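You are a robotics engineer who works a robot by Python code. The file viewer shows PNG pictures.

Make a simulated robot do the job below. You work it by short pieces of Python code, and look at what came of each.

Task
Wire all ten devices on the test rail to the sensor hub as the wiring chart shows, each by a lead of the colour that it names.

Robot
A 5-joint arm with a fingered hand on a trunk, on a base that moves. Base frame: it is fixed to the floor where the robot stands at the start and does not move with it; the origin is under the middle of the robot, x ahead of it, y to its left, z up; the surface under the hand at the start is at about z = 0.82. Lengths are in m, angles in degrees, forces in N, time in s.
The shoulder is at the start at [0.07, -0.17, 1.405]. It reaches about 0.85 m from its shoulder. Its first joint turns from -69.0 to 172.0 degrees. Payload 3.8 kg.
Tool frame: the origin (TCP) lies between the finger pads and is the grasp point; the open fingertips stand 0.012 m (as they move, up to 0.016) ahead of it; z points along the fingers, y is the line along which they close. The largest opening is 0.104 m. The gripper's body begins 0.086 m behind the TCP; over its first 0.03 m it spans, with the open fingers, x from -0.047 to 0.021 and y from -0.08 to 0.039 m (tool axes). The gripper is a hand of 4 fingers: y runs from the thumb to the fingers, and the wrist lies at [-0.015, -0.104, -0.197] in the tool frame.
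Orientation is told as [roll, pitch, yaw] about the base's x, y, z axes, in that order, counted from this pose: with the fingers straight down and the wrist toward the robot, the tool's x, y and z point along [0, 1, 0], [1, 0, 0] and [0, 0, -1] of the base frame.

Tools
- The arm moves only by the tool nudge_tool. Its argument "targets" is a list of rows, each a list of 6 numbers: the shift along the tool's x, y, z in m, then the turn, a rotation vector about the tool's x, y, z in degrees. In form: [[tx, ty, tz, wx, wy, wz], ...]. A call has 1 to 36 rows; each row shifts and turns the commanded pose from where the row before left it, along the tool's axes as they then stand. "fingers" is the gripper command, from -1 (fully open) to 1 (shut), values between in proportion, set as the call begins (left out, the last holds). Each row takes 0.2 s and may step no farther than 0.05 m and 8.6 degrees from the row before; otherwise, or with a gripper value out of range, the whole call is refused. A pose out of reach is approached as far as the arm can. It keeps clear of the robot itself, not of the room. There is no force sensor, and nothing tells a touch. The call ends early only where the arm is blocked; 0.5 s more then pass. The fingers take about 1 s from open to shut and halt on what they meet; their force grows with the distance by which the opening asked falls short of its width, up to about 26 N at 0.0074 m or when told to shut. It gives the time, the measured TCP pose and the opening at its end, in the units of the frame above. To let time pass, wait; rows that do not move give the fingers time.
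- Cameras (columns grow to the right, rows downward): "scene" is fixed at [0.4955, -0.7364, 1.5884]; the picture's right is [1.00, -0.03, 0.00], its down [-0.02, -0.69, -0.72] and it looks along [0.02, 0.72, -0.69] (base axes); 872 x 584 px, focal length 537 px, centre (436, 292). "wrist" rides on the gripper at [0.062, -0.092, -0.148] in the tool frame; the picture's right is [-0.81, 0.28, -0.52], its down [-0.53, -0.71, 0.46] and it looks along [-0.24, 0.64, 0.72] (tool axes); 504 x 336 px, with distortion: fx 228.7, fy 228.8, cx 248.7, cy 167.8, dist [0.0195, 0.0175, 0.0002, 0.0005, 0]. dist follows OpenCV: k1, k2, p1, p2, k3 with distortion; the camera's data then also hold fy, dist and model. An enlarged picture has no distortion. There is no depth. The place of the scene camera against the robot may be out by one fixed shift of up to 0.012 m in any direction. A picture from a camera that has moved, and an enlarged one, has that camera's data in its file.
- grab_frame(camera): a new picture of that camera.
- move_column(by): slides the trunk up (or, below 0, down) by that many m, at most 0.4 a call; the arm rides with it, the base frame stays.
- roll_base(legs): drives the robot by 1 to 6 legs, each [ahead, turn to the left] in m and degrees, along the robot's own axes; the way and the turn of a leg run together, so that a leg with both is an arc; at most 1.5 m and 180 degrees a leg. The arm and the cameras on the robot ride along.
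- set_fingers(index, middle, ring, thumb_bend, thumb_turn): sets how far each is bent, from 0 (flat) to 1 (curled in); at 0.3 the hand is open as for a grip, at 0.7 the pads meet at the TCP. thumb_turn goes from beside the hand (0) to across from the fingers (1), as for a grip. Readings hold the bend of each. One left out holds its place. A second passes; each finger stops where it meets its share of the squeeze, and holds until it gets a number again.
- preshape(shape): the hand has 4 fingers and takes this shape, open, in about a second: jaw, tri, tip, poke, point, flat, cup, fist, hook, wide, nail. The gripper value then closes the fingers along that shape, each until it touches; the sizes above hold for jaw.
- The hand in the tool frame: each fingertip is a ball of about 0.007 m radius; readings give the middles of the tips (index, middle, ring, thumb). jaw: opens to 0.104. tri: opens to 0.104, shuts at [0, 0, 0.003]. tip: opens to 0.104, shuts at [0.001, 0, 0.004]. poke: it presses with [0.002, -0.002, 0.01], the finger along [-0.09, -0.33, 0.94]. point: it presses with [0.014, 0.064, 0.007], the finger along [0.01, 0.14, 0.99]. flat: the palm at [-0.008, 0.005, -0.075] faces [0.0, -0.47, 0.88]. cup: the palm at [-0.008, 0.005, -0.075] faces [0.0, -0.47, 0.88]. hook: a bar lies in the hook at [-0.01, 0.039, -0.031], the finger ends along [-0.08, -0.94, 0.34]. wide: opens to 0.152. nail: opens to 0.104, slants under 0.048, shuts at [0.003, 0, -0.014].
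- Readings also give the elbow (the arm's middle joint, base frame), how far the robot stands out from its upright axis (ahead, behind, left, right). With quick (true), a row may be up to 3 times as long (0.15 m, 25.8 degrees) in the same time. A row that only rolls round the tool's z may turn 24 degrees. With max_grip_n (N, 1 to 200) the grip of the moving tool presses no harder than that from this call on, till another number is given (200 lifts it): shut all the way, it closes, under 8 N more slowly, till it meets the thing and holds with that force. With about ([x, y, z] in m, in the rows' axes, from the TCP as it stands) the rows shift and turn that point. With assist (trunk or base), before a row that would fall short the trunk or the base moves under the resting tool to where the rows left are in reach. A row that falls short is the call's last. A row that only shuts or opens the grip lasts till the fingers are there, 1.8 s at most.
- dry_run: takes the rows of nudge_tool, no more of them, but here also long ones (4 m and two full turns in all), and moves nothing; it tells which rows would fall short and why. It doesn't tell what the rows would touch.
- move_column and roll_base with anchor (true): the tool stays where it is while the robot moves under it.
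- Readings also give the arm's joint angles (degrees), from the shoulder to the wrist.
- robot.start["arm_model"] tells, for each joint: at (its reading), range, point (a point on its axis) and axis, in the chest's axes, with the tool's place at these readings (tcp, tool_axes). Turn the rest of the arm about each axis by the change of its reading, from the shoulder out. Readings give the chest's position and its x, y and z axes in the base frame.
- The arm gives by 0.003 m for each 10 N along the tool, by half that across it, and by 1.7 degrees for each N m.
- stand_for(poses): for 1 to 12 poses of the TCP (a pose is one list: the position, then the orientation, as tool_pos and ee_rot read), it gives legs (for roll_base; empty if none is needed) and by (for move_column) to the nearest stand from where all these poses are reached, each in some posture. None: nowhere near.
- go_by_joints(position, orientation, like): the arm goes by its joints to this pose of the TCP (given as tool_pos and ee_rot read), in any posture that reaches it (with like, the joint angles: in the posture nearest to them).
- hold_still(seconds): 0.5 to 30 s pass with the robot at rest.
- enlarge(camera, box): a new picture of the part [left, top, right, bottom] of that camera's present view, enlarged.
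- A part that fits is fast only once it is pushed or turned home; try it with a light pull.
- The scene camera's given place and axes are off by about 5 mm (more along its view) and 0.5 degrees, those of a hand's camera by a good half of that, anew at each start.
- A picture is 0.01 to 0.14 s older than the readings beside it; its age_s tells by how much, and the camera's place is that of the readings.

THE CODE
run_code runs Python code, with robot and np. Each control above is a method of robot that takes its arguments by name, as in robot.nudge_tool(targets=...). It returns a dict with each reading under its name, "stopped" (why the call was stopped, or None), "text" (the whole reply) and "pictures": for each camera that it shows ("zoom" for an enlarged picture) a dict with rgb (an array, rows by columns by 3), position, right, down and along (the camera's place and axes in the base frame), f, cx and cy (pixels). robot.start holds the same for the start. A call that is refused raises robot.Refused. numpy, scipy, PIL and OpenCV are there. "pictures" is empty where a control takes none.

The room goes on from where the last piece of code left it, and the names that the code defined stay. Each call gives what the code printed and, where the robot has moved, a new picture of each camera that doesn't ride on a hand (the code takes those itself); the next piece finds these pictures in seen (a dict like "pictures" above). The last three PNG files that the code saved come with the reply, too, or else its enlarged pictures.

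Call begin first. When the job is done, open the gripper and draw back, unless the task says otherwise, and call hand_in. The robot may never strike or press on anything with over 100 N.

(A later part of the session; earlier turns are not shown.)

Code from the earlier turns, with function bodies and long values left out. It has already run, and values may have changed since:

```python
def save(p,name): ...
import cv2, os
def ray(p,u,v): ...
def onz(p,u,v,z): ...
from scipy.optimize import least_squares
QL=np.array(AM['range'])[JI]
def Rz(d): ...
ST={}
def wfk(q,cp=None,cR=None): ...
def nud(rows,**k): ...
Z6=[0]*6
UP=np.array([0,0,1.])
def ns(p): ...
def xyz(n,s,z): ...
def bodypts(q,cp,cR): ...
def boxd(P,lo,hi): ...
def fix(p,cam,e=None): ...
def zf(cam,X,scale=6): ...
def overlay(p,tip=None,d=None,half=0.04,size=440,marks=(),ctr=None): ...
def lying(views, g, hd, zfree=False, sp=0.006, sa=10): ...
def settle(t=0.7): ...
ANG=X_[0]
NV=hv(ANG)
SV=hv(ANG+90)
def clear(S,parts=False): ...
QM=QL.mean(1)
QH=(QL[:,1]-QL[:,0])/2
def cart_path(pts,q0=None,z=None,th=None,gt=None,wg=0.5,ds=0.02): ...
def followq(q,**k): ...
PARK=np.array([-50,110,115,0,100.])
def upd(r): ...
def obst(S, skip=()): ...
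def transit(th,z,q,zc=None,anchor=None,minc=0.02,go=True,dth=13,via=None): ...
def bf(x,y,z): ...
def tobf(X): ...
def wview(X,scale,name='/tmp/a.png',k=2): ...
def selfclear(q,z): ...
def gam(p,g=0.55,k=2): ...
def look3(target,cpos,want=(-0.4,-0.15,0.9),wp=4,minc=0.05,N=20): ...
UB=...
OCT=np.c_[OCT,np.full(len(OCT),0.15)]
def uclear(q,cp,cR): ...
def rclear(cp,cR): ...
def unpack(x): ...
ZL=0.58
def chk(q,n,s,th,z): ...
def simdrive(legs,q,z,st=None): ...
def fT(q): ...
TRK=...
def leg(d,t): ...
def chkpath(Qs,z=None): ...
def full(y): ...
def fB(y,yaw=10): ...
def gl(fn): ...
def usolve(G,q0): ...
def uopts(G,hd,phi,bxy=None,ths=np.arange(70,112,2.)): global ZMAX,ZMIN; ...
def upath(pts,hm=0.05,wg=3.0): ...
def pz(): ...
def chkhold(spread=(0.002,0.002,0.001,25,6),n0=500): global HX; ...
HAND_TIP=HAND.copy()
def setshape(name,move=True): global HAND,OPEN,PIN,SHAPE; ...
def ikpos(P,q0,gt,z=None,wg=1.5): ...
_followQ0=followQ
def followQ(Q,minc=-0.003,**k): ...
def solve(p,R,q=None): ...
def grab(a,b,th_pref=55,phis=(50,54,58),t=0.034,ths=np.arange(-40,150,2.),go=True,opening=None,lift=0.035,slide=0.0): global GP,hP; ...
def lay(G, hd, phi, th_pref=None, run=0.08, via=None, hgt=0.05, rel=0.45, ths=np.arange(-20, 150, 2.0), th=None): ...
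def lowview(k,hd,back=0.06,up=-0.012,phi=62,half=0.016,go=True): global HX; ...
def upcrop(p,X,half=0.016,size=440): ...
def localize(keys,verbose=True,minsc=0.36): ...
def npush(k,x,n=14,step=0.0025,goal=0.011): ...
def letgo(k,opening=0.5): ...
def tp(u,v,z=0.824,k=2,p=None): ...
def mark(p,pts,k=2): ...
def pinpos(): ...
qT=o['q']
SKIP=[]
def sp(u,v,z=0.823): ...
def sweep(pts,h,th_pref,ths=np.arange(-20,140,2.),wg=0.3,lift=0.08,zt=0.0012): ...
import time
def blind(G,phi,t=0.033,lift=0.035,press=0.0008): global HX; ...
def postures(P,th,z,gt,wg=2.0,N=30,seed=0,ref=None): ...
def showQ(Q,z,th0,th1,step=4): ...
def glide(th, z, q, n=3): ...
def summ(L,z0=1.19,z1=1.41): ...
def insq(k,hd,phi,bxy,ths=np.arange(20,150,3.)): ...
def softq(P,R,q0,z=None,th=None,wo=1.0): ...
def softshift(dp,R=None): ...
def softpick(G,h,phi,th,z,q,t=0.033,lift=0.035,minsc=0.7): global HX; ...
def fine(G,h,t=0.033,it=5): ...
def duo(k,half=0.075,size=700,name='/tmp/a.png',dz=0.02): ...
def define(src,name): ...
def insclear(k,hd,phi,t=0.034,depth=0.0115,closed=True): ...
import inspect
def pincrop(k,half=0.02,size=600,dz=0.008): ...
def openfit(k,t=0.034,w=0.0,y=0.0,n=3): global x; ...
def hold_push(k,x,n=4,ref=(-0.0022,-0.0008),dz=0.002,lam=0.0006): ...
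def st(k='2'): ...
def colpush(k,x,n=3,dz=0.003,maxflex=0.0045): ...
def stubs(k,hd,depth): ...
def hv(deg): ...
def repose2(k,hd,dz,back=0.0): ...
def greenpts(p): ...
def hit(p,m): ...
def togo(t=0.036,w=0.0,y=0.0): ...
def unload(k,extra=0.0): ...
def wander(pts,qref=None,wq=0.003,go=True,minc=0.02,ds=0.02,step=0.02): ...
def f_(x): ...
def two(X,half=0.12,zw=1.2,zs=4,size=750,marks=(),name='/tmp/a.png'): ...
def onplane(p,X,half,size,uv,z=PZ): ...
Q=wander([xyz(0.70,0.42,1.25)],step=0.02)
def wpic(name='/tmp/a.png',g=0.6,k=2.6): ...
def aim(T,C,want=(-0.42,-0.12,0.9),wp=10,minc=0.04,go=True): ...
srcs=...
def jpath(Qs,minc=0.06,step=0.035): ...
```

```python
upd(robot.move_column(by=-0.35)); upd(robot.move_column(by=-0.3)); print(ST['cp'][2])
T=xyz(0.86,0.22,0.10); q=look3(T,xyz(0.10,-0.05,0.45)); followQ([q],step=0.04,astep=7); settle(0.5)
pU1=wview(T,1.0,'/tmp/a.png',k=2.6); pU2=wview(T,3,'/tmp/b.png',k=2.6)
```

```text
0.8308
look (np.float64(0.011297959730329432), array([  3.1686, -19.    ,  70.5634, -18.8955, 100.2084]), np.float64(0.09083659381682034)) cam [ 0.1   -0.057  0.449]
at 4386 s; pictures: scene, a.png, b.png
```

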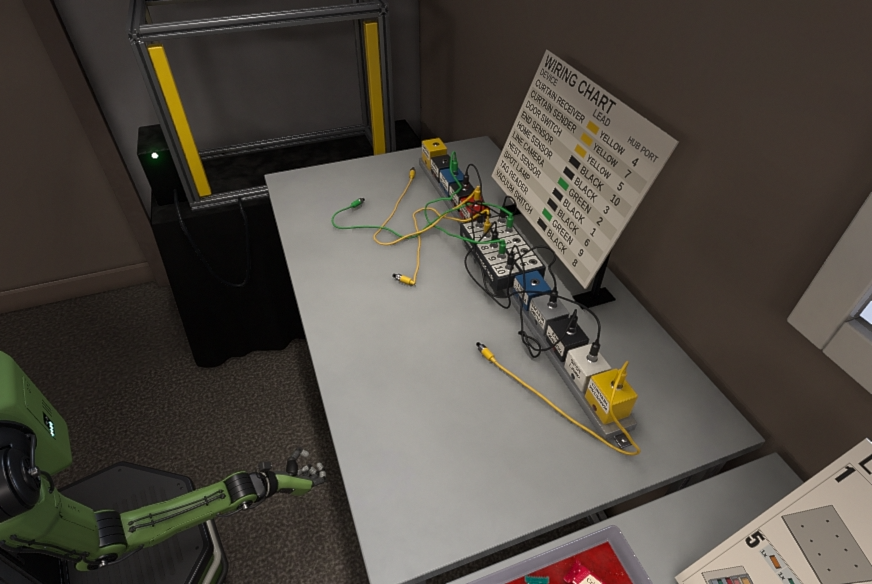

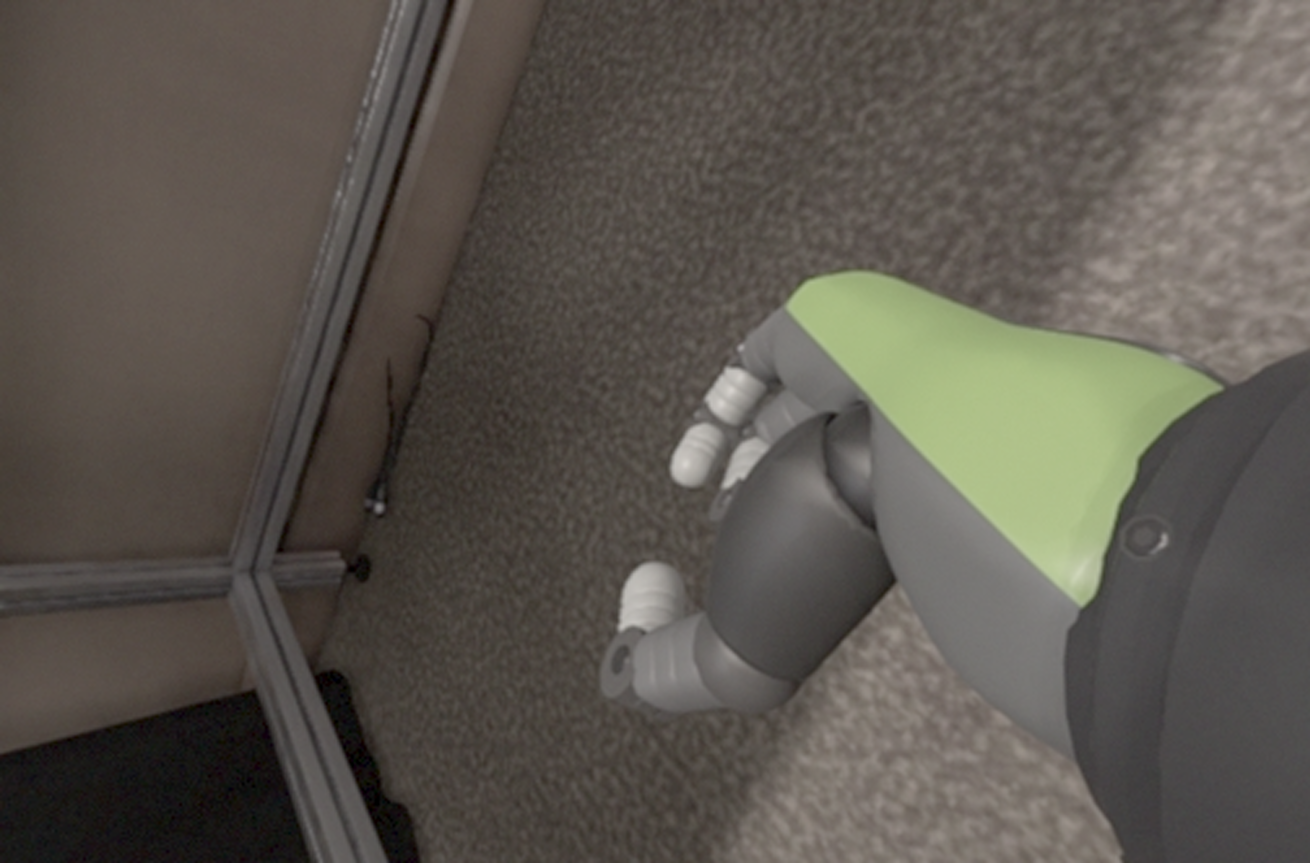

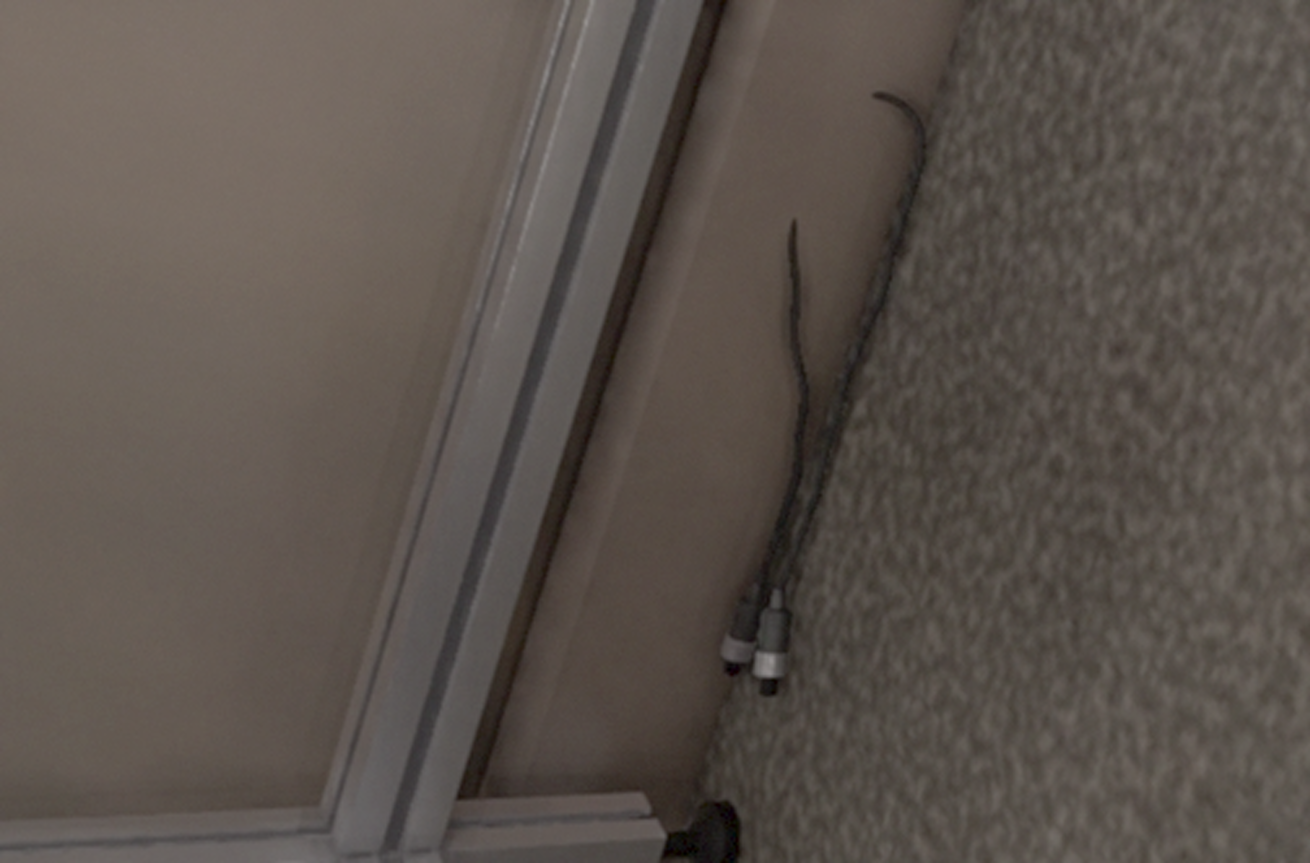

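```python
def onpl(p,uv,axis,val,k=2.6):
    o,d=ray(p,(uv[0]+0.5)/k-0.5,(uv[1]+0.5)/k-0.5); o_,d_=ns(o),ns(d); t=(val-o_[axis])/d_[axis]; return np.round(o_+d_*t,4)
for nm,uv,z_ in (('A tip',(768,693),0.007),('A boot end',(777,590),0.007),('B tip',(731,673),0.007),('B boot',(755,590),0.007),('skirt foot',(715,745),0),('skirt foot',(965,30),0),('leg foot',(718,832),0.005),('cable',(835,430),0.002),('cable',(880,295),0.002),('cable',(922,140),0.002)): print(nm,onpl(pU2,uv,2,z_))
for nm,uv in (('bar bottom front',(448,822)),('bar bottom front',(700,15)),('bar top front',(335,815)),('bar top front',(575,15))): print(nm,onpl(pU2,uv,0,0.838))
pU3=wview(xyz(0.88,0.33,0.007),6,'/tmp/a.png',k=2.6)
```

```text
A tip [0.8537 0.3629 0.007 ]
A boot end [0.8792 0.317  0.007 ]
B tip [0.896  0.3775 0.007 ]
B boot [0.9006 0.3295 0.007 ]
skirt foot [0.9003 0.4256 0.    ]
skirt foot [0.8986 0.0142 0.    ]
leg foot [0.8583 0.4516 0.005 ]
cable [0.8864 0.2272 0.002 ]
cable [0.8883 0.1522 0.002 ]
cable [0.8992 0.0727 0.002 ]
bar bottom front [0.838  0.4211 0.1418]
bar bottom front [0.838  0.0293 0.141 ]
bar top front [0.838  0.4142 0.1869]
bar top front [0.838  0.0424 0.1847]
at 4386 s; pictures: a.png
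```

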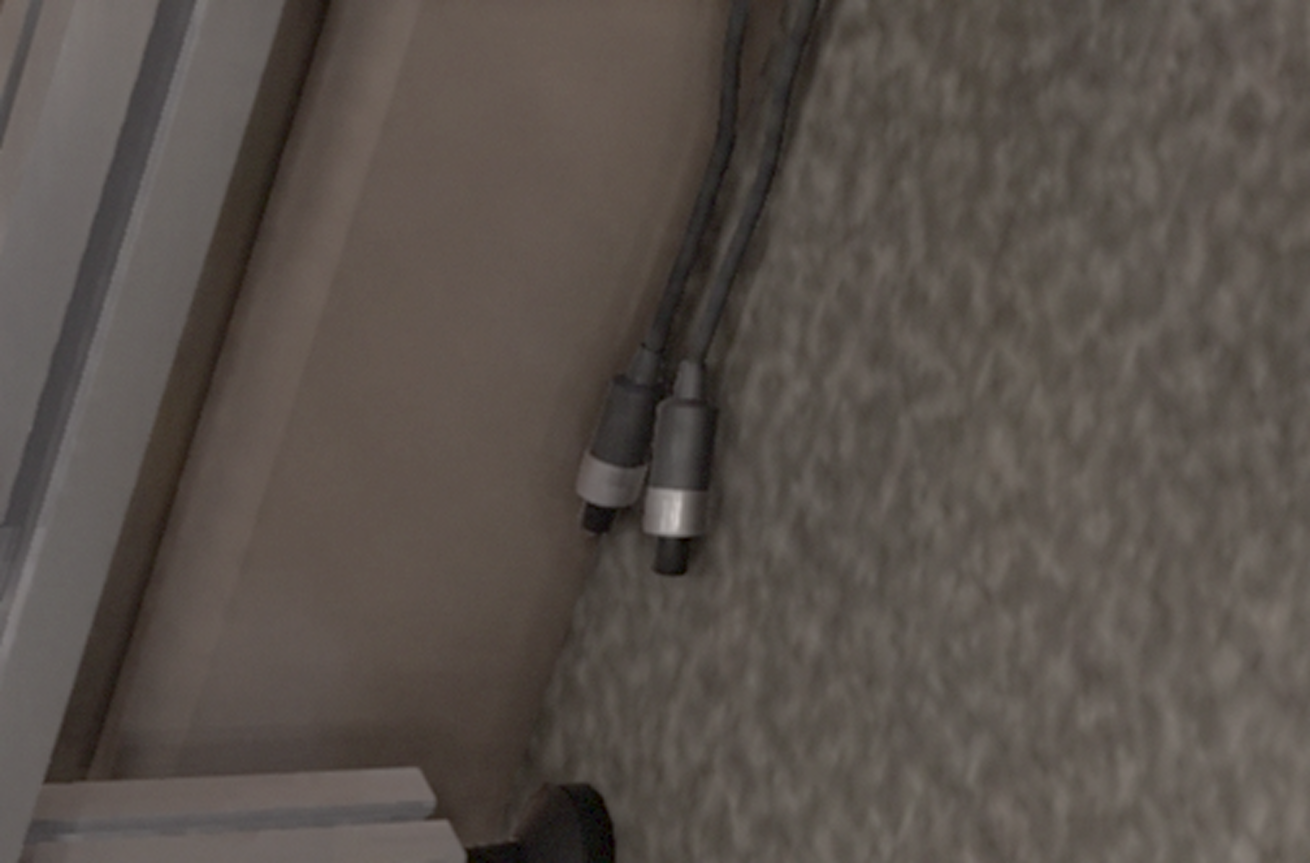

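```python
ims=[]
for kw in (dict(index=0.65,middle=0.65,ring=0.65,thumb_bend=0.0,thumb_turn=0.0),dict(middle=1.0,ring=1.0)):
    upd(robot.set_fingers(**kw)); settle(0.5); print(ST['r']['bend'],np.round(np.array(ST['r']['fingertips'])*1000,1).tolist())
    X=ST['p']-ST['R'][:,2]*0.04; ims.append(np.hstack([overlay(zf('scene',X,5),ctr=X,half=0.12,size=450),cv2.resize(gam(robot.grab_frame(camera='wrist')['pictures']['wrist'],0.6,1),(675,450))]))
save(np.vstack(ims),'/tmp/a.png'); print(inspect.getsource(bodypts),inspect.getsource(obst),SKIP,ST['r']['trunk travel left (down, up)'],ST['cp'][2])
```

```text
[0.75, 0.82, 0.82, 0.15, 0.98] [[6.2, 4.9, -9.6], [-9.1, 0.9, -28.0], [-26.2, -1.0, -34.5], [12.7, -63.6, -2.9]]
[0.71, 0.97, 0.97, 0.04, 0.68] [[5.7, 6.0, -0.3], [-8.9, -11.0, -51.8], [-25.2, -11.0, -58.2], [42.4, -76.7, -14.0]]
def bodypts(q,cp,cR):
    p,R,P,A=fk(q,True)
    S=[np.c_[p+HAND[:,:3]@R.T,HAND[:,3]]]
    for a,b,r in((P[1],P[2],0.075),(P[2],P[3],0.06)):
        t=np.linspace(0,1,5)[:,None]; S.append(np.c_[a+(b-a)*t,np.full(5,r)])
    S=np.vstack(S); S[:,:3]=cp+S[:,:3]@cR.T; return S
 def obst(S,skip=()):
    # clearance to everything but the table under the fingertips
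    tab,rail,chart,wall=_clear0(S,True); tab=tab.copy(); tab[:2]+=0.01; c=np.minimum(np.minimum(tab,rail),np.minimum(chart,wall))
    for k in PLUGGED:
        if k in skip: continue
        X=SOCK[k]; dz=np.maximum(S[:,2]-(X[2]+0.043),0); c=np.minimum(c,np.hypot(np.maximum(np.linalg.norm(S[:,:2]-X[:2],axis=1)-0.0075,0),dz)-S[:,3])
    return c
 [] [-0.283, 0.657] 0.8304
at 4389 s; pictures: scene, a.png
```

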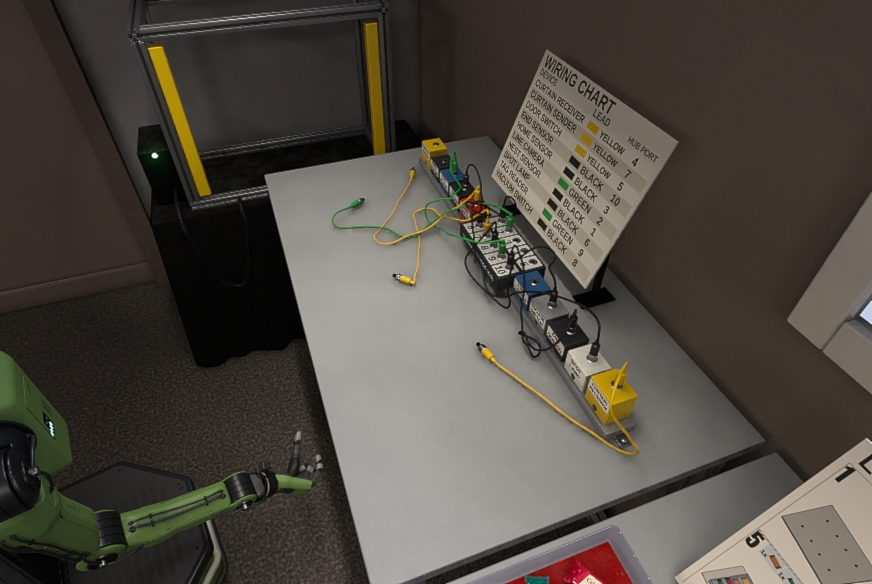

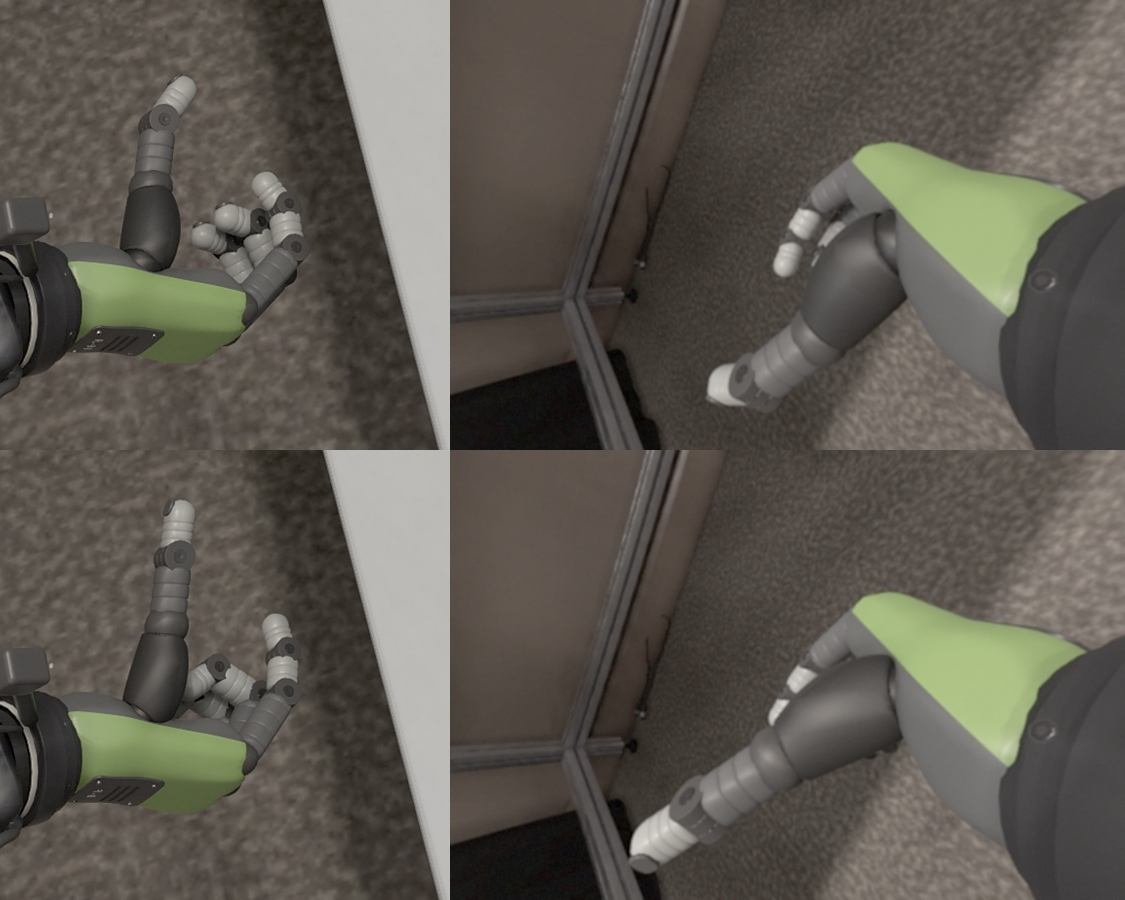

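```python
upd(robot.set_fingers(index=0.62,middle=0.62,ring=0.62,thumb_bend=0.0,thumb_turn=0.0))
for i in range(3): settle(2.0); print(ST['r']['bend'],np.round(np.array(ST['r']['fingertips'])*1000,1).tolist())
X=ST['p']-ST['R'][:,2]*0.04; ps=zf('scene',X,5)
save(np.hstack([overlay(ps,ctr=X,half=0.12,size=600,marks=[ST['p']+ST['R']@h_[:3] for h_ in HAND_TIP]),cv2.resize(gam(robot.grab_frame(camera='wrist')['pictures']['wrist'],0.6,1),(900,600))]),'/tmp/a.png')
```

```text
[0.62, 0.75, 0.76, 0.0, 0.3] [[5.8, 16.6, 3.7], [-10.0, 5.6, -12.8], [-25.7, 4.1, -19.1], [90.5, -65.4, -50.9]]
[0.62, 0.68, 0.71, 0.02, 0.0] [[5.8, 16.6, 3.7], [-10.9, 14.2, 0.2], [-26.8, 11.6, -5.5], [107.2, -46.6, -88.9]]
[0.62, 0.62, 0.62, 0.01, 0.0] [[5.8, 16.6, 3.7], [-10.8, 16.9, 3.6], [-27.6, 17.7, -0.1], [107.5, -46.0, -89.9]]
at 4396 s; pictures: scene, a.png
```

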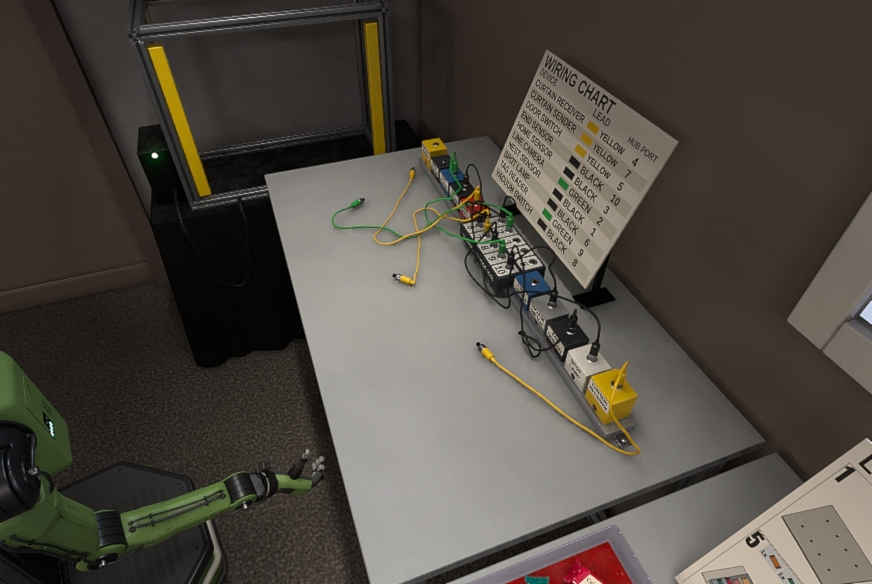

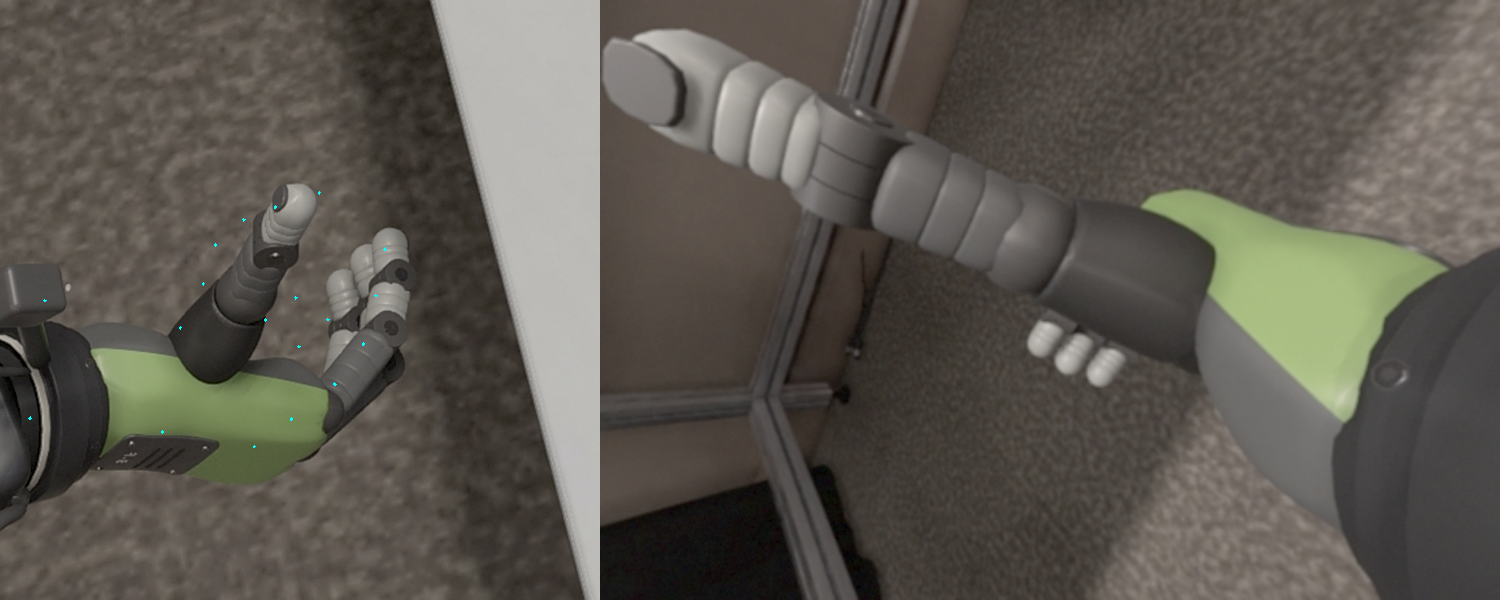

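```python
UB[5]=((0.838,-0.7,0.139),(0.88,0.5,0.19)); UB[6:]=[((0.271,0.425,0),(0.315,0.48,0.8)),((0.838,0.425,0),(0.88,0.48,0.8)),((0.271,0.425,0.137),(0.88,0.48,0.19))]
def ubd(P): P=ns(P); return np.minimum(np.min([boxd(P,a,b) for a,b in UB],0),0.901-P[:,0])
HAND_RAKE=HAND_TIP.copy()
HAND_RAKE[:14]=[[0.0058,0.0166,0.0037,0.007],[-0.0108,0.0169,0.0036,0.007],[-0.0276,0.0177,-0.0001,0.007],[0.005,0.027,-0.016,0.0095],[-0.027,0.027,-0.019,0.0095],[0.005,0.033,-0.038,0.011],[-0.027,0.033,-0.04,0.011],[0.004,0.03,-0.062,0.012],[-0.027,0.03,-0.062,0.012],[0.012,-0.036,-0.095,0.018],[0.035,-0.042,-0.095,0.016],[0.06,-0.046,-0.094,0.012],[0.085,-0.048,-0.092,0.011],[0.107,-0.046,-0.09,0.009]]
HAND=HAND_RAKE.copy(); PIN=np.array([-0.0108,0.0169,0.0036]); SHAPE='rake'
XR=(SV*0.955-NV*0.3)
def fR(x,P,wy=3.0):
    q,cp,cR=unpack(x); p,R=wfk(q,cp,cR); S=bodypts(q,cp,cR); c=ubd(S[:,:3])-S[:,3]; fl=S[3:,2]-S[3:,3]; rc=np.array(rclear(cp,cR)); sc=selfclear(q,cp[2]); pitch=np.degrees(np.arccos(-R[2,2]))
    return np.r_[(p+R@PIN-P)*600,(R[2,0]-0.04)*30,(R[:,0]-XR)[:2]*wy,(pitch-30)*0.04,np.minimum(c[5:len(HAND)]-0.015,0)*120,np.minimum(c[len(HAND):]-0.035,0)*100,np.minimum(fl[2:]-0.012,0)*150,np.minimum(rc-0.03,0)*150,np.minimum(sc[len(HAND)+3:]-0.015,0)*50,np.maximum(np.abs(q-QM)-(QH-12),0)*0.08,min(cp[2]-0.565,0)*200,min(q[2]-25,0)*0.05]
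PR=xyz(0.882,0.343,0.008); rng=np.random.default_rng(0); OA=[]; t0=time.time()
for i in range(30):
    x0=np.r_[rng.uniform([-40,20,10,-100,-160],[70,100,60,100,160]),rng.uniform(0.0,0.06),rng.uniform(-0.05,0.12),rng.uniform(70,130),0.58]
    s_=least_squares(fR,x0,args=(PR,),x_scale=[10]*5+[0.05,0.05,10,0.05],max_nfev=50)
    if not any(np.abs(o[1][:5]-s_.x[:5]).max()<10 for o in OA): OA.append((s_.cost,s_.x))
    if time.time()-t0>50: break
OA.sort(key=lambda o:o[0])
def showR(x,P):
    q,cp,cR=unpack(x); p,R=wfk(q,cp,cR); c=uclear(q,cp,cR); S=bodypts(q,cp,cR)
    print(np.round(q),'base %.3f %.3f th %.0f z %.3f'%tuple(x[5:]),'err %.1f'%(1000*np.linalg.norm(p+R@PIN-P)),'z',np.round(ns(R[:,2]),2),'x',np.round(ns(R[:,0]),2),'clr hand %.3f arm %.3f floor %.3f'%(c[5:len(HAND)].min(),c[len(HAND):].min(),(S[5:,2]-S[5:,3]).min()),np.round(rclear(cp,cR),3))
for c_,x_ in OA[:5]: print('%.2f'%c_,end=' '); showR(x_,PR)
```

```text
1.07 [24. 37. 14. 14. 41.] base 0.070 0.218 th 81 z 0.564 err 0.6 z [ 0.38  0.2  -0.9 ] x [-0.4   0.91  0.04] clr hand 0.005 arm 0.072 floor 0.042 [0.028 0.065 0.03 ]
3.01 [22. 39. 20. -0. 48.] base 0.051 0.357 th 73 z 0.563 err 0.9 z [ 0.32  0.08 -0.94] x [-0.13  0.99  0.05] clr hand 0.005 arm 0.040 floor 0.042 [0.036 0.097 0.021]
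3.43 [10. 48. 10. 11. 64.] base 0.056 0.233 th 96 z 0.562 err 1.2 z [ 0.3   0.14 -0.94] x [-0.33  0.94  0.04] clr hand 0.002 arm 0.064 floor 0.042 [0.072 0.057 0.028]
27.63 [  39.   35.    8.  -29. -134.] base 0.090 0.127 th 88 z 0.563 err 2.7 z [ 0.95  0.07 -0.31] x [ 0.09 -1.    0.05] clr hand 0.027 arm 0.023 floor -0.003 [0.023 0.033 0.09 ]
30.40 [-39.  42.  21. -29. 145.] base 0.163 0.051 th 150 z 0.562 err 0.6 z [ 0.4   0.03 -0.91] x [-0.    1.    0.03] clr hand 0.004 arm 0.031 floor 0.042 [ 0.026 -0.02   0.099]
at 4396 s; pictures: none, as the robot has not moved
```

```python
xR=OA[0][1].copy(); print(np.round(uclear(*unpack(xR))*1000)); print(QL.T)
ps=fix(seen['scene'],'scene')
for uv in ((197,365),(250,352),(300,338),(150,285),(0,312)): print(uv,np.round(ns(onz(ps,*uv,0.0)),3))
q,cp,cR=unpack(xR); print('base outline',np.round(ns(np.r_[cp[:2],0]+OCT@cR.T)[:,:2],2).tolist()); print('head',np.round(ns(cp+TRK[-72:]@cR.T).max(0),3))
pL=wview(xyz(0.29,0.45,0.1),1.2,'/tmp/a.png',k=2.2)
```

```text
[ 19.  13.   7.  15.   4.  17.   5.  27.  15.  61.  74.  76.  65.  60.  24.  28.  13.  44.  66.  84. 102. 144. 146. 165. 169. 184. 153. 130. 117.  72.]
[[ -66.  -23.    2. -115. -172.]
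 [ 170.  147.  144.  115.  172.]]
(197, 365) [-0.163  0.647  0.   ]
(250, 352) [0.03  0.643 0.   ]
(300, 338) [0.223 0.649 0.   ]
(150, 285) [-0.335  1.179  0.   ]
(0, 312) [-0.911  1.214  0.   ]
base outline [[0.31, 0.4], [0.34, 0.3], [0.37, 0.21], [0.33, 0.08], [0.25, -0.02], [0.15, -0.05], [0.06, -0.09], [-0.06, -0.02], [0.2, 0.46], [0.08, 0.52], [-0.01, 0.49], [-0.11, 0.46], [-0.19, 0.36], [-0.23, 0.23], [-0.2, 0.14], [-0.17, 0.04], [-0.06, -0.02], [0.2, 0.46]]
head [0.207 0.386 0.894]
at 4396 s; pictures: a.png
```

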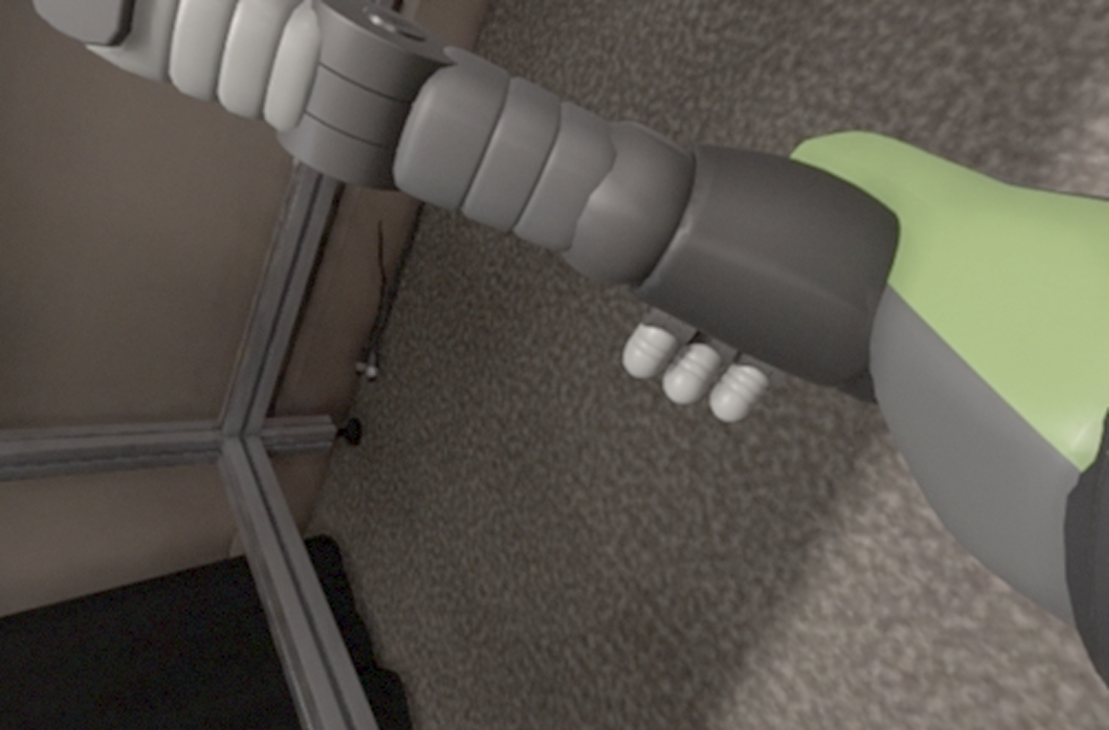

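```python
UB.append(((-0.2,0.64,0),(0.9,1.3,0.75)))
PU=xyz(0.882,0.343,0.025)
def f2(y): return np.r_[fR(np.r_[y[:5],y[10:13],y[13]],PR),fR(np.r_[y[5:10],y[10:13],y[14]],PU),(y[:5]-y[5:10])*0.02]
s_=least_squares(f2,np.r_[xR[:5],xR[:5],xR[5:8],0.565,0.575],x_scale=[10]*10+[0.05,0.05,10,0.05,0.05]); y_=s_.x
xD=np.r_[y_[:5],y_[10:13],y_[13]]; xU=np.r_[y_[5:10],y_[10:13],y_[14]]
for x_,P_ in ((xD,PR),(xU,PU)): showR(x_,P_); print('  ',np.round(uclear(*unpack(x_))*1000)[:20])
a_=np.radians(xD[7]-ANG); d_=0.42; W1=xD[5:7]-d_*np.array([np.cos(a_),np.sin(a_)]); v_=W1-ns(ST['cp'])[:2]; t1=np.degrees(np.arctan2(v_[1],v_[0]))+ANG
LEGS=[(0,t1-ST['th']),(np.linalg.norm(v_),0),(0,xD[7]-t1),(d_,0)]
C=np.array([chk(ST['q']+(qT-ST['q'])*t,*ns(ST['cp'])[:2],ST['th'],ST['cp'][2]) for t in np.linspace(0,1,15)]); print(np.round(C.min(0),3))
print([np.round(chk(qT,*ns(ST['cp'])[:2],ST['th'],z_)[:4],2).tolist() for z_ in np.linspace(ST['cp'][2],0.6,4)])
end_=simdrive(LEGS,qT,0.60)
```

```text
[26. 36. 14. 12. 39.] base 0.067 0.228 th 78 z 0.563 err 0.6 z [ 0.38  0.19 -0.91] x [-0.37  0.93  0.04] clr hand 0.005 arm 0.074 floor 0.042 [0.028 0.072 0.03 ]
   [19. 13.  7. 15.  4. 16.  5. 27. 15. 60. 72. 72. 62. 58. 24. 28. 12. 44. 59. 85.]
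[23. 37. 14. 22. 39.] base 0.067 0.228 th 78 z 0.564 err 0.5 z [ 0.45  0.26 -0.86] x [-0.46  0.89  0.04] clr hand 0.008 arm 0.078 floor 0.058 [0.028 0.072 0.03 ]
   [20. 12.  6. 18.  5. 22.  8. 33. 19. 58. 73. 78. 65. 56. 17. 15. 10. 47. 80. 89.]
[ 0.06   0.203  0.046  0.447  0.606  0.472 -0.204]
[[0.06, 0.4, 0.41, 0.45], [0.06, 0.32, 0.38, 0.45], [0.06, 0.24, 0.37, 0.43], [0.06, 0.17, 0.35, 0.43]]
(0, np.float64(-13.684761898475582)) -> -0.360 -0.128 th 16.7 arm,floor,self,trunk,column,base [0.068 0.167 0.353 0.433 0.608 0.458] max s -0.21
(np.float64(0.2145422093588123), 0) -> -0.145 -0.135 th 16.7 arm,floor,self,trunk,column,base [0.083 0.167 0.353 0.228 0.416 0.3  ] max s -0.22
(0, np.float64(61.64759560960066)) -> -0.145 -0.135 th 78.3 arm,floor,self,trunk,column,base [-0.072  0.167  0.353  0.212  0.284  0.283] max s -0.08
(0.42, 0) -> 0.067 0.228 th 78.3 arm,floor,self,trunk,column,base [0.034 0.167 0.353 0.028 0.072 0.03 ] max s 0.28
at 4396 s; pictures: none, as the robot has not moved
```

```python
def plan_to(x_,d_):
    a_=np.radians(x_[7]-ANG); W1=x_[5:7]-d_*np.array([np.cos(a_),np.sin(a_)]); v_=W1-ns(ST['cp'])[:2]; t1=np.degrees(np.arctan2(v_[1],v_[0]))+ANG
    return [(0,round(t1-ST['th'],1)),(round(np.linalg.norm(v_),3),0),(0,round(x_[7]-t1,1)),(d_,0)]
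LEGS=plan_to(xD,0.27); end_=simdrive(LEGS,qT,0.60)
```

```text
(0, np.float64(11.1)) -> -0.360 -0.128 th 41.5 arm,floor,self,trunk,column,base [-0.028  0.167  0.353  0.427  0.579  0.46 ] max s -0.18
(np.float64(0.315), 0) -> -0.069 -0.005 th 41.5 arm,floor,self,trunk,column,base [-0.076  0.167  0.353  0.137  0.289  0.25 ] max s -0.06
(0, np.float64(36.9)) -> -0.069 -0.005 th 78.4 arm,floor,self,trunk,column,base [-0.004  0.167  0.353  0.137  0.208  0.249] max s 0.05
(0.27, 0) -> 0.067 0.228 th 78.4 arm,floor,self,trunk,column,base [0.034 0.167 0.353 0.028 0.072 0.029] max s 0.28
at 4396 s; pictures: none, as the robot has not moved
```

```python
cp_=np.r_[xyz(-0.069,-0.005,0)[:2],0.60]; S=bodypts(qT,cp_,Rz(41.5)); c=ubd(S[:,:3])-S[:,3]; i=c.argmin(); print(i,np.round(ns(S[i,:3]),3),S[i,3],c[i]); print(np.round(ns(S[[1,13,18,19,22,24,27],:3]),2))
for qq in (qT,[-10,40,110,20,40],[0,20,120,30,40],[10,25,100,20,40]):
    qq=np.array(qq,float); S=bodypts(qq,np.array([0,0,0.6]),np.eye(3)); print(qq,'tcp',np.round(S[1,:3],2),'rad %.2f'%(np.linalg.norm(S[:,:2],axis=1)+S[:,3]).max(),'z %.2f..%.2f'%((S[:,2]-S[:,3]).min(),(S[:,2]+S[:,3]).max()),'self %.3f'%selfclear(qq,0.6)[np.r_[:20,23:30]].min())
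```

```text
28 [ 0.334 -0.513  0.363] 0.06 -0.02354744988802733
[[ 0.59 -0.45  0.25]
 [ 0.45 -0.48  0.18]
 [ 0.39 -0.53  0.24]
 [ 0.39 -0.54  0.33]
 [ 0.11 -0.28  0.53]
 [ 0.17 -0.43  0.47]
 [ 0.28 -0.49  0.4 ]]
[-20.3313  67.7259  50.4571  47.9647  -6.6276] tcp [ 0.43 -0.66  0.25] rad 0.80 z 0.17..0.68 self 0.212
[-10.  40. 110.  20.  40.] tcp [ 0.54 -0.24  0.4 ] rad 0.61 z 0.26..0.68 self 0.075
[  0.  20. 120.  30.  40.] tcp [ 0.49 -0.16  0.57] rad 0.53 z 0.21..0.68 self -0.032
[ 10.  25. 100.  20.  40.] tcp [ 0.62 -0.24  0.49] rad 0.68 z 0.23..0.68 self 0.003
at 4396 s; pictures: none, as the robot has not moved
```

```python
def states(legs,m=6):
    n,s=ns(ST['cp'])[:2]; th=ST['th']; out=[(n,s,th)]
    for d,t in legs:
        for i in range(m):
            th+=t/m; a=np.radians(th-t/2/m-ANG); n+=d/m*np.cos(a); s+=d/m*np.sin(a); out.append((n,s,th))
    return out
SS=states(LEGS); ZT=0.60
def fT2(q):
    c=[uclear(q,np.r_[xyz(n,s,0)[:2],ZT],Rz(th)).min() for n,s,th in SS[::2]]; S=bodypts(q,np.array([0,0,ZT]),np.eye(3)); sc=selfclear(q,ZT)[np.r_[:20,23:30]]
    return np.r_[np.minimum(np.array(c)-0.08,0)*50,np.minimum(sc-0.07,0)*50,np.minimum(S[:,2]-S[:,3]-0.12,0)*50,np.maximum(np.abs(q-QM)-(QH-12),0)*0.05,(q-xU[:5])*0.005]
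res=sorted([least_squares(fT2,np.array(q0,float)) for q0 in ([0,20,80,10,40],[-10,30,100,20,40],[10,10,60,20,40])],key=lambda s:s.cost); qT2=res[0].x; print(res[0].cost,np.round(qT2),np.round(bodypts(qT2,np.array([0,0,ZT]),np.eye(3))[1,:3],2))
C=np.array([chk(ST['q']+(qT2-ST['q'])*t,*ns(ST['cp'])[:2],ST['th'],ST['cp'][2]) for t in np.linspace(0,1,15)]); print(np.round(C.min(0),3))
print([np.round(chk(qT2,*ns(ST['cp'])[:2],ST['th'],z_)[:4],2).tolist() for z_ in np.linspace(ST['cp'][2],ZT,4)])
end_=simdrive(LEGS,qT2,ZT)
```

```text
0.28467182627747833 [ 1. 41. 79. 21. 37.] [ 0.61 -0.42  0.3 ]
[ 0.08   0.245  0.119  0.447  0.606  0.472 -0.204]
[[0.08, 0.46, 0.29, 0.45], [0.08, 0.38, 0.23, 0.45], [0.08, 0.31, 0.19, 0.43], [0.08, 0.23, 0.16, 0.43]]
(0, np.float64(11.1)) -> -0.360 -0.128 th 41.5 arm,floor,self,trunk,column,base [0.083 0.231 0.165 0.427 0.579 0.46 ] max s -0.18
(np.float64(0.315), 0) -> -0.069 -0.005 th 41.5 arm,floor,self,trunk,column,base [0.12  0.231 0.165 0.137 0.289 0.25 ] max s -0.06
(0, np.float64(36.9)) -> -0.069 -0.005 th 78.4 arm,floor,self,trunk,column,base [0.136 0.231 0.165 0.137 0.208 0.249] max s 0.33
(0.27, 0) -> 0.067 0.228 th 78.4 arm,floor,self,trunk,column,base [0.067 0.231 0.165 0.028 0.072 0.029] max s 0.56
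at 4396 s; pictures: none, as the robot has not moved
```

```python
_followQ0([qT2],step=0.035,astep=7); upd(robot.move_column(by=float(ZT-ST['cp'][2]))); print(np.round(ST['q']),ST['cp'][2],ST['r']['bend'])
for l in LEGS[:2]: leg(*l)
leg(0,xD[7]-ST['th']); settle(0.5)
v_=xD[5:7]-ns(ST['cp'])[:2]; a_=np.radians(ST['th']-ANG); print('to go',v_@[np.cos(a_),np.sin(a_)],'side',v_@[-np.sin(a_),np.cos(a_)])
p=wpic()
```

```text
[ 1. 41. 80. 20. 36.] 0.6017 [0.62, 0.62, 0.62, 0.01, 0.0]
base [-0.359 -0.127  0.602] 41.3
base [-0.073 -0.008  0.601] 41.2
base [-0.073 -0.008  0.601] 78.1
to go 0.27422003089582814 side 0.0001697913482280322
at 4412 s; pictures: scene, a.png
```

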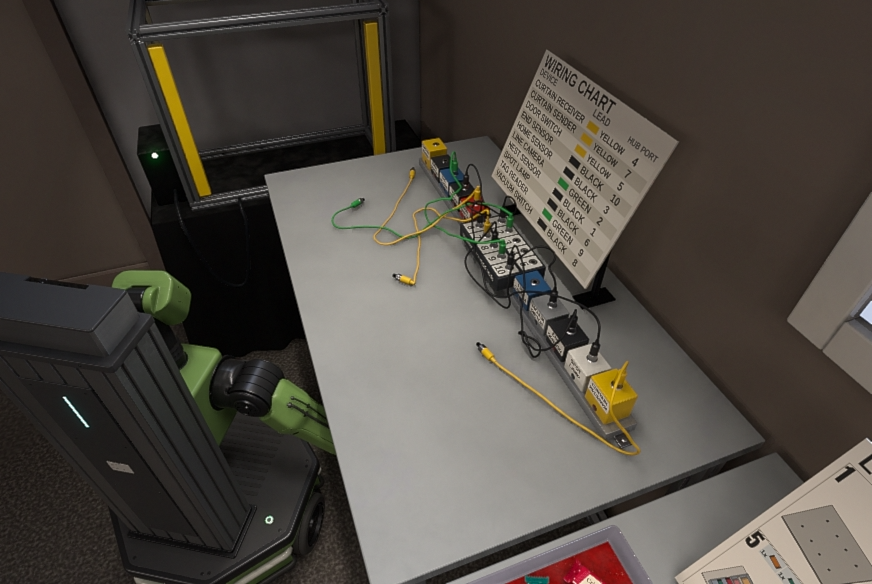

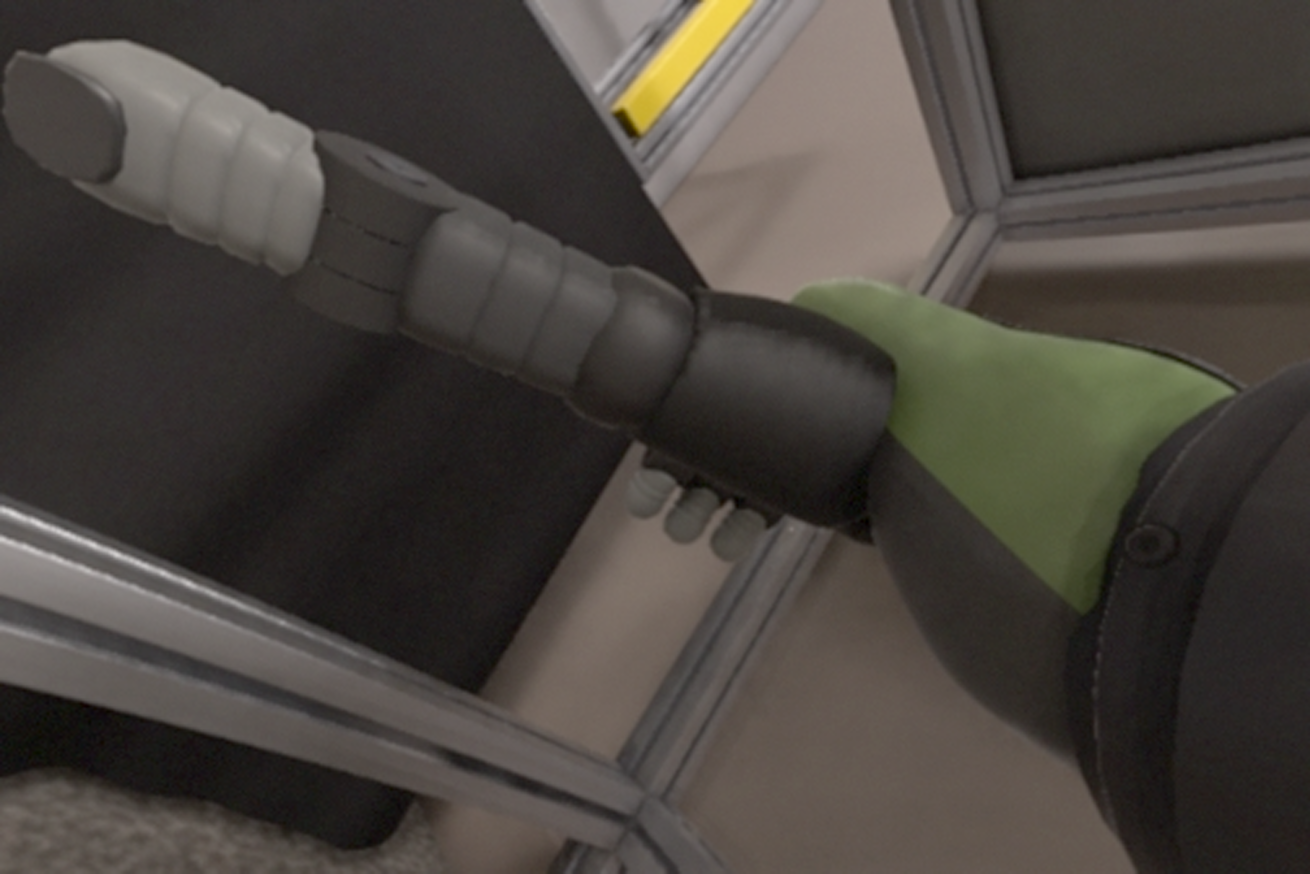

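```python
qU=xU[:5]; c=chkpath([qU]); assert c.min()>0.03
_followQ0([qU],step=0.025,astep=5); settle(0.5); print(np.round(ST['q'],1),np.round(ns(pinpos()),3))
end_=simdrive([(0.15,0)],ST['q'],ST['cp'][2]); leg(0.15,0); upd(robot.move_column(by=float(xU[8]+0.002-ST['cp'][2]))); settle(0.5); print(np.round(ns(pinpos()),4))
end_=simdrive([(0.06,0),(0.064,0)],ST['q'],ST['cp'][2])
pA=wview(xyz(0.87,0.32,0.02),1.6,'/tmp/a.png',k=2.6)
```

```text
arm,floor,self [0.077 0.055 0.163] end [0.723 0.105 0.056]
[24.1 36.6 12.3 22.5 38.2] [0.743 0.103 0.061]
(0.15, 0) -> 0.003 0.121 th 78.0 arm,floor,self,trunk,column,base [0.023 0.054 0.246 0.091 0.136 0.139] max s 0.30
base [0.002 0.121 0.601] 77.9
[0.8197 0.2289 0.0264]
(0.06, 0) -> 0.034 0.172 th 77.9 arm,floor,self,trunk,column,base [0.02  0.02  0.247 0.06  0.105 0.087] max s 0.35
(0.064, 0) -> 0.067 0.227 th 77.9 arm,floor,self,trunk,column,base [0.004 0.02  0.247 0.027 0.073 0.032] max s 0.40
at 4420 s; pictures: scene, a.png
```

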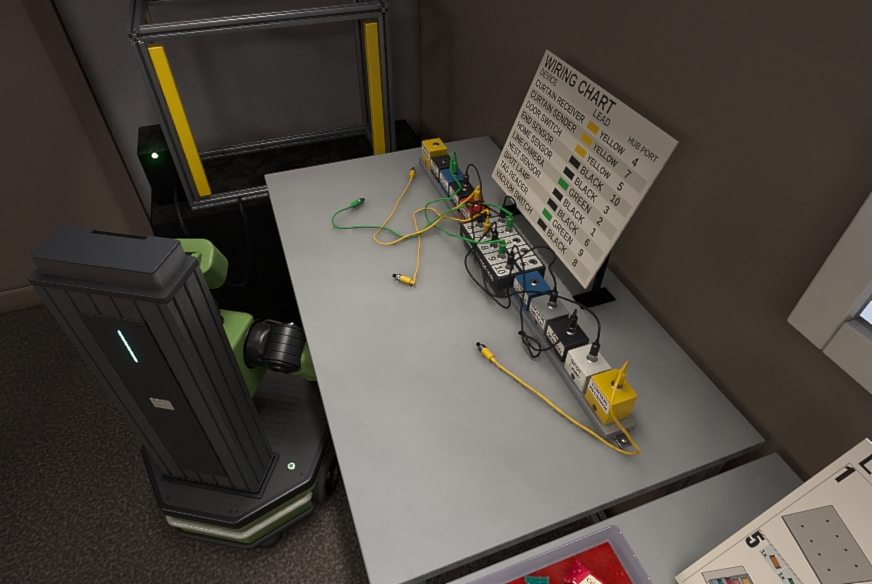

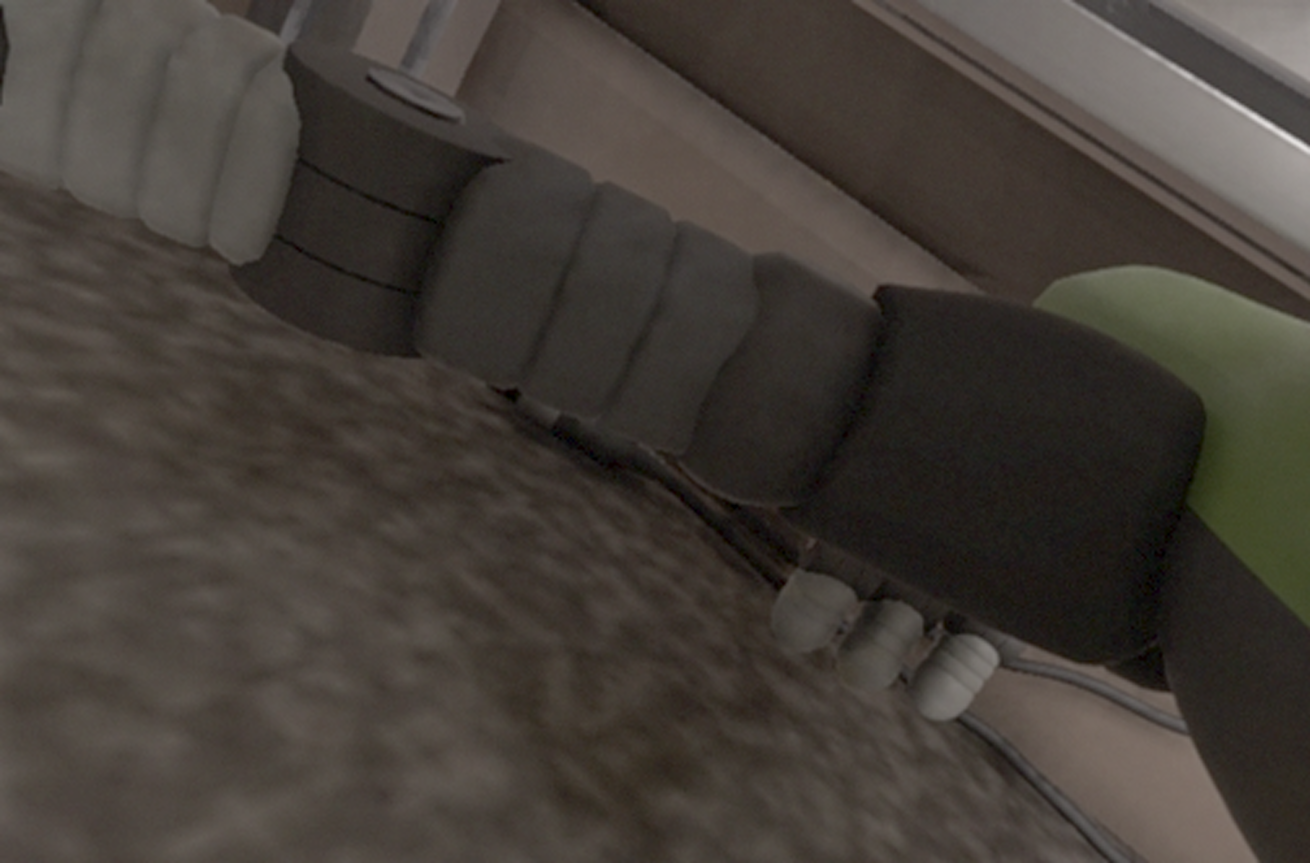

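```python
leg(0.08,0); settle(0.5); print(np.round(ns(pinpos()),4),ST['r']['stopped'])
GA_=xyz(0.8685,0.336,0.0071); pA=wview(GA_+UP*0.01,2.5,'/tmp/a.png',k=2.6)
GY,hY,s,o=lying([pA,pU3],GA_,ANG+119,zfree=False,sp=0.005,sa=8) if False else (None,None,None,None)
```

```text
base [0.046 0.19  0.565] 77.9
[0.8609 0.2976 0.0265] None
at 4422 s; pictures: scene, a.png
```

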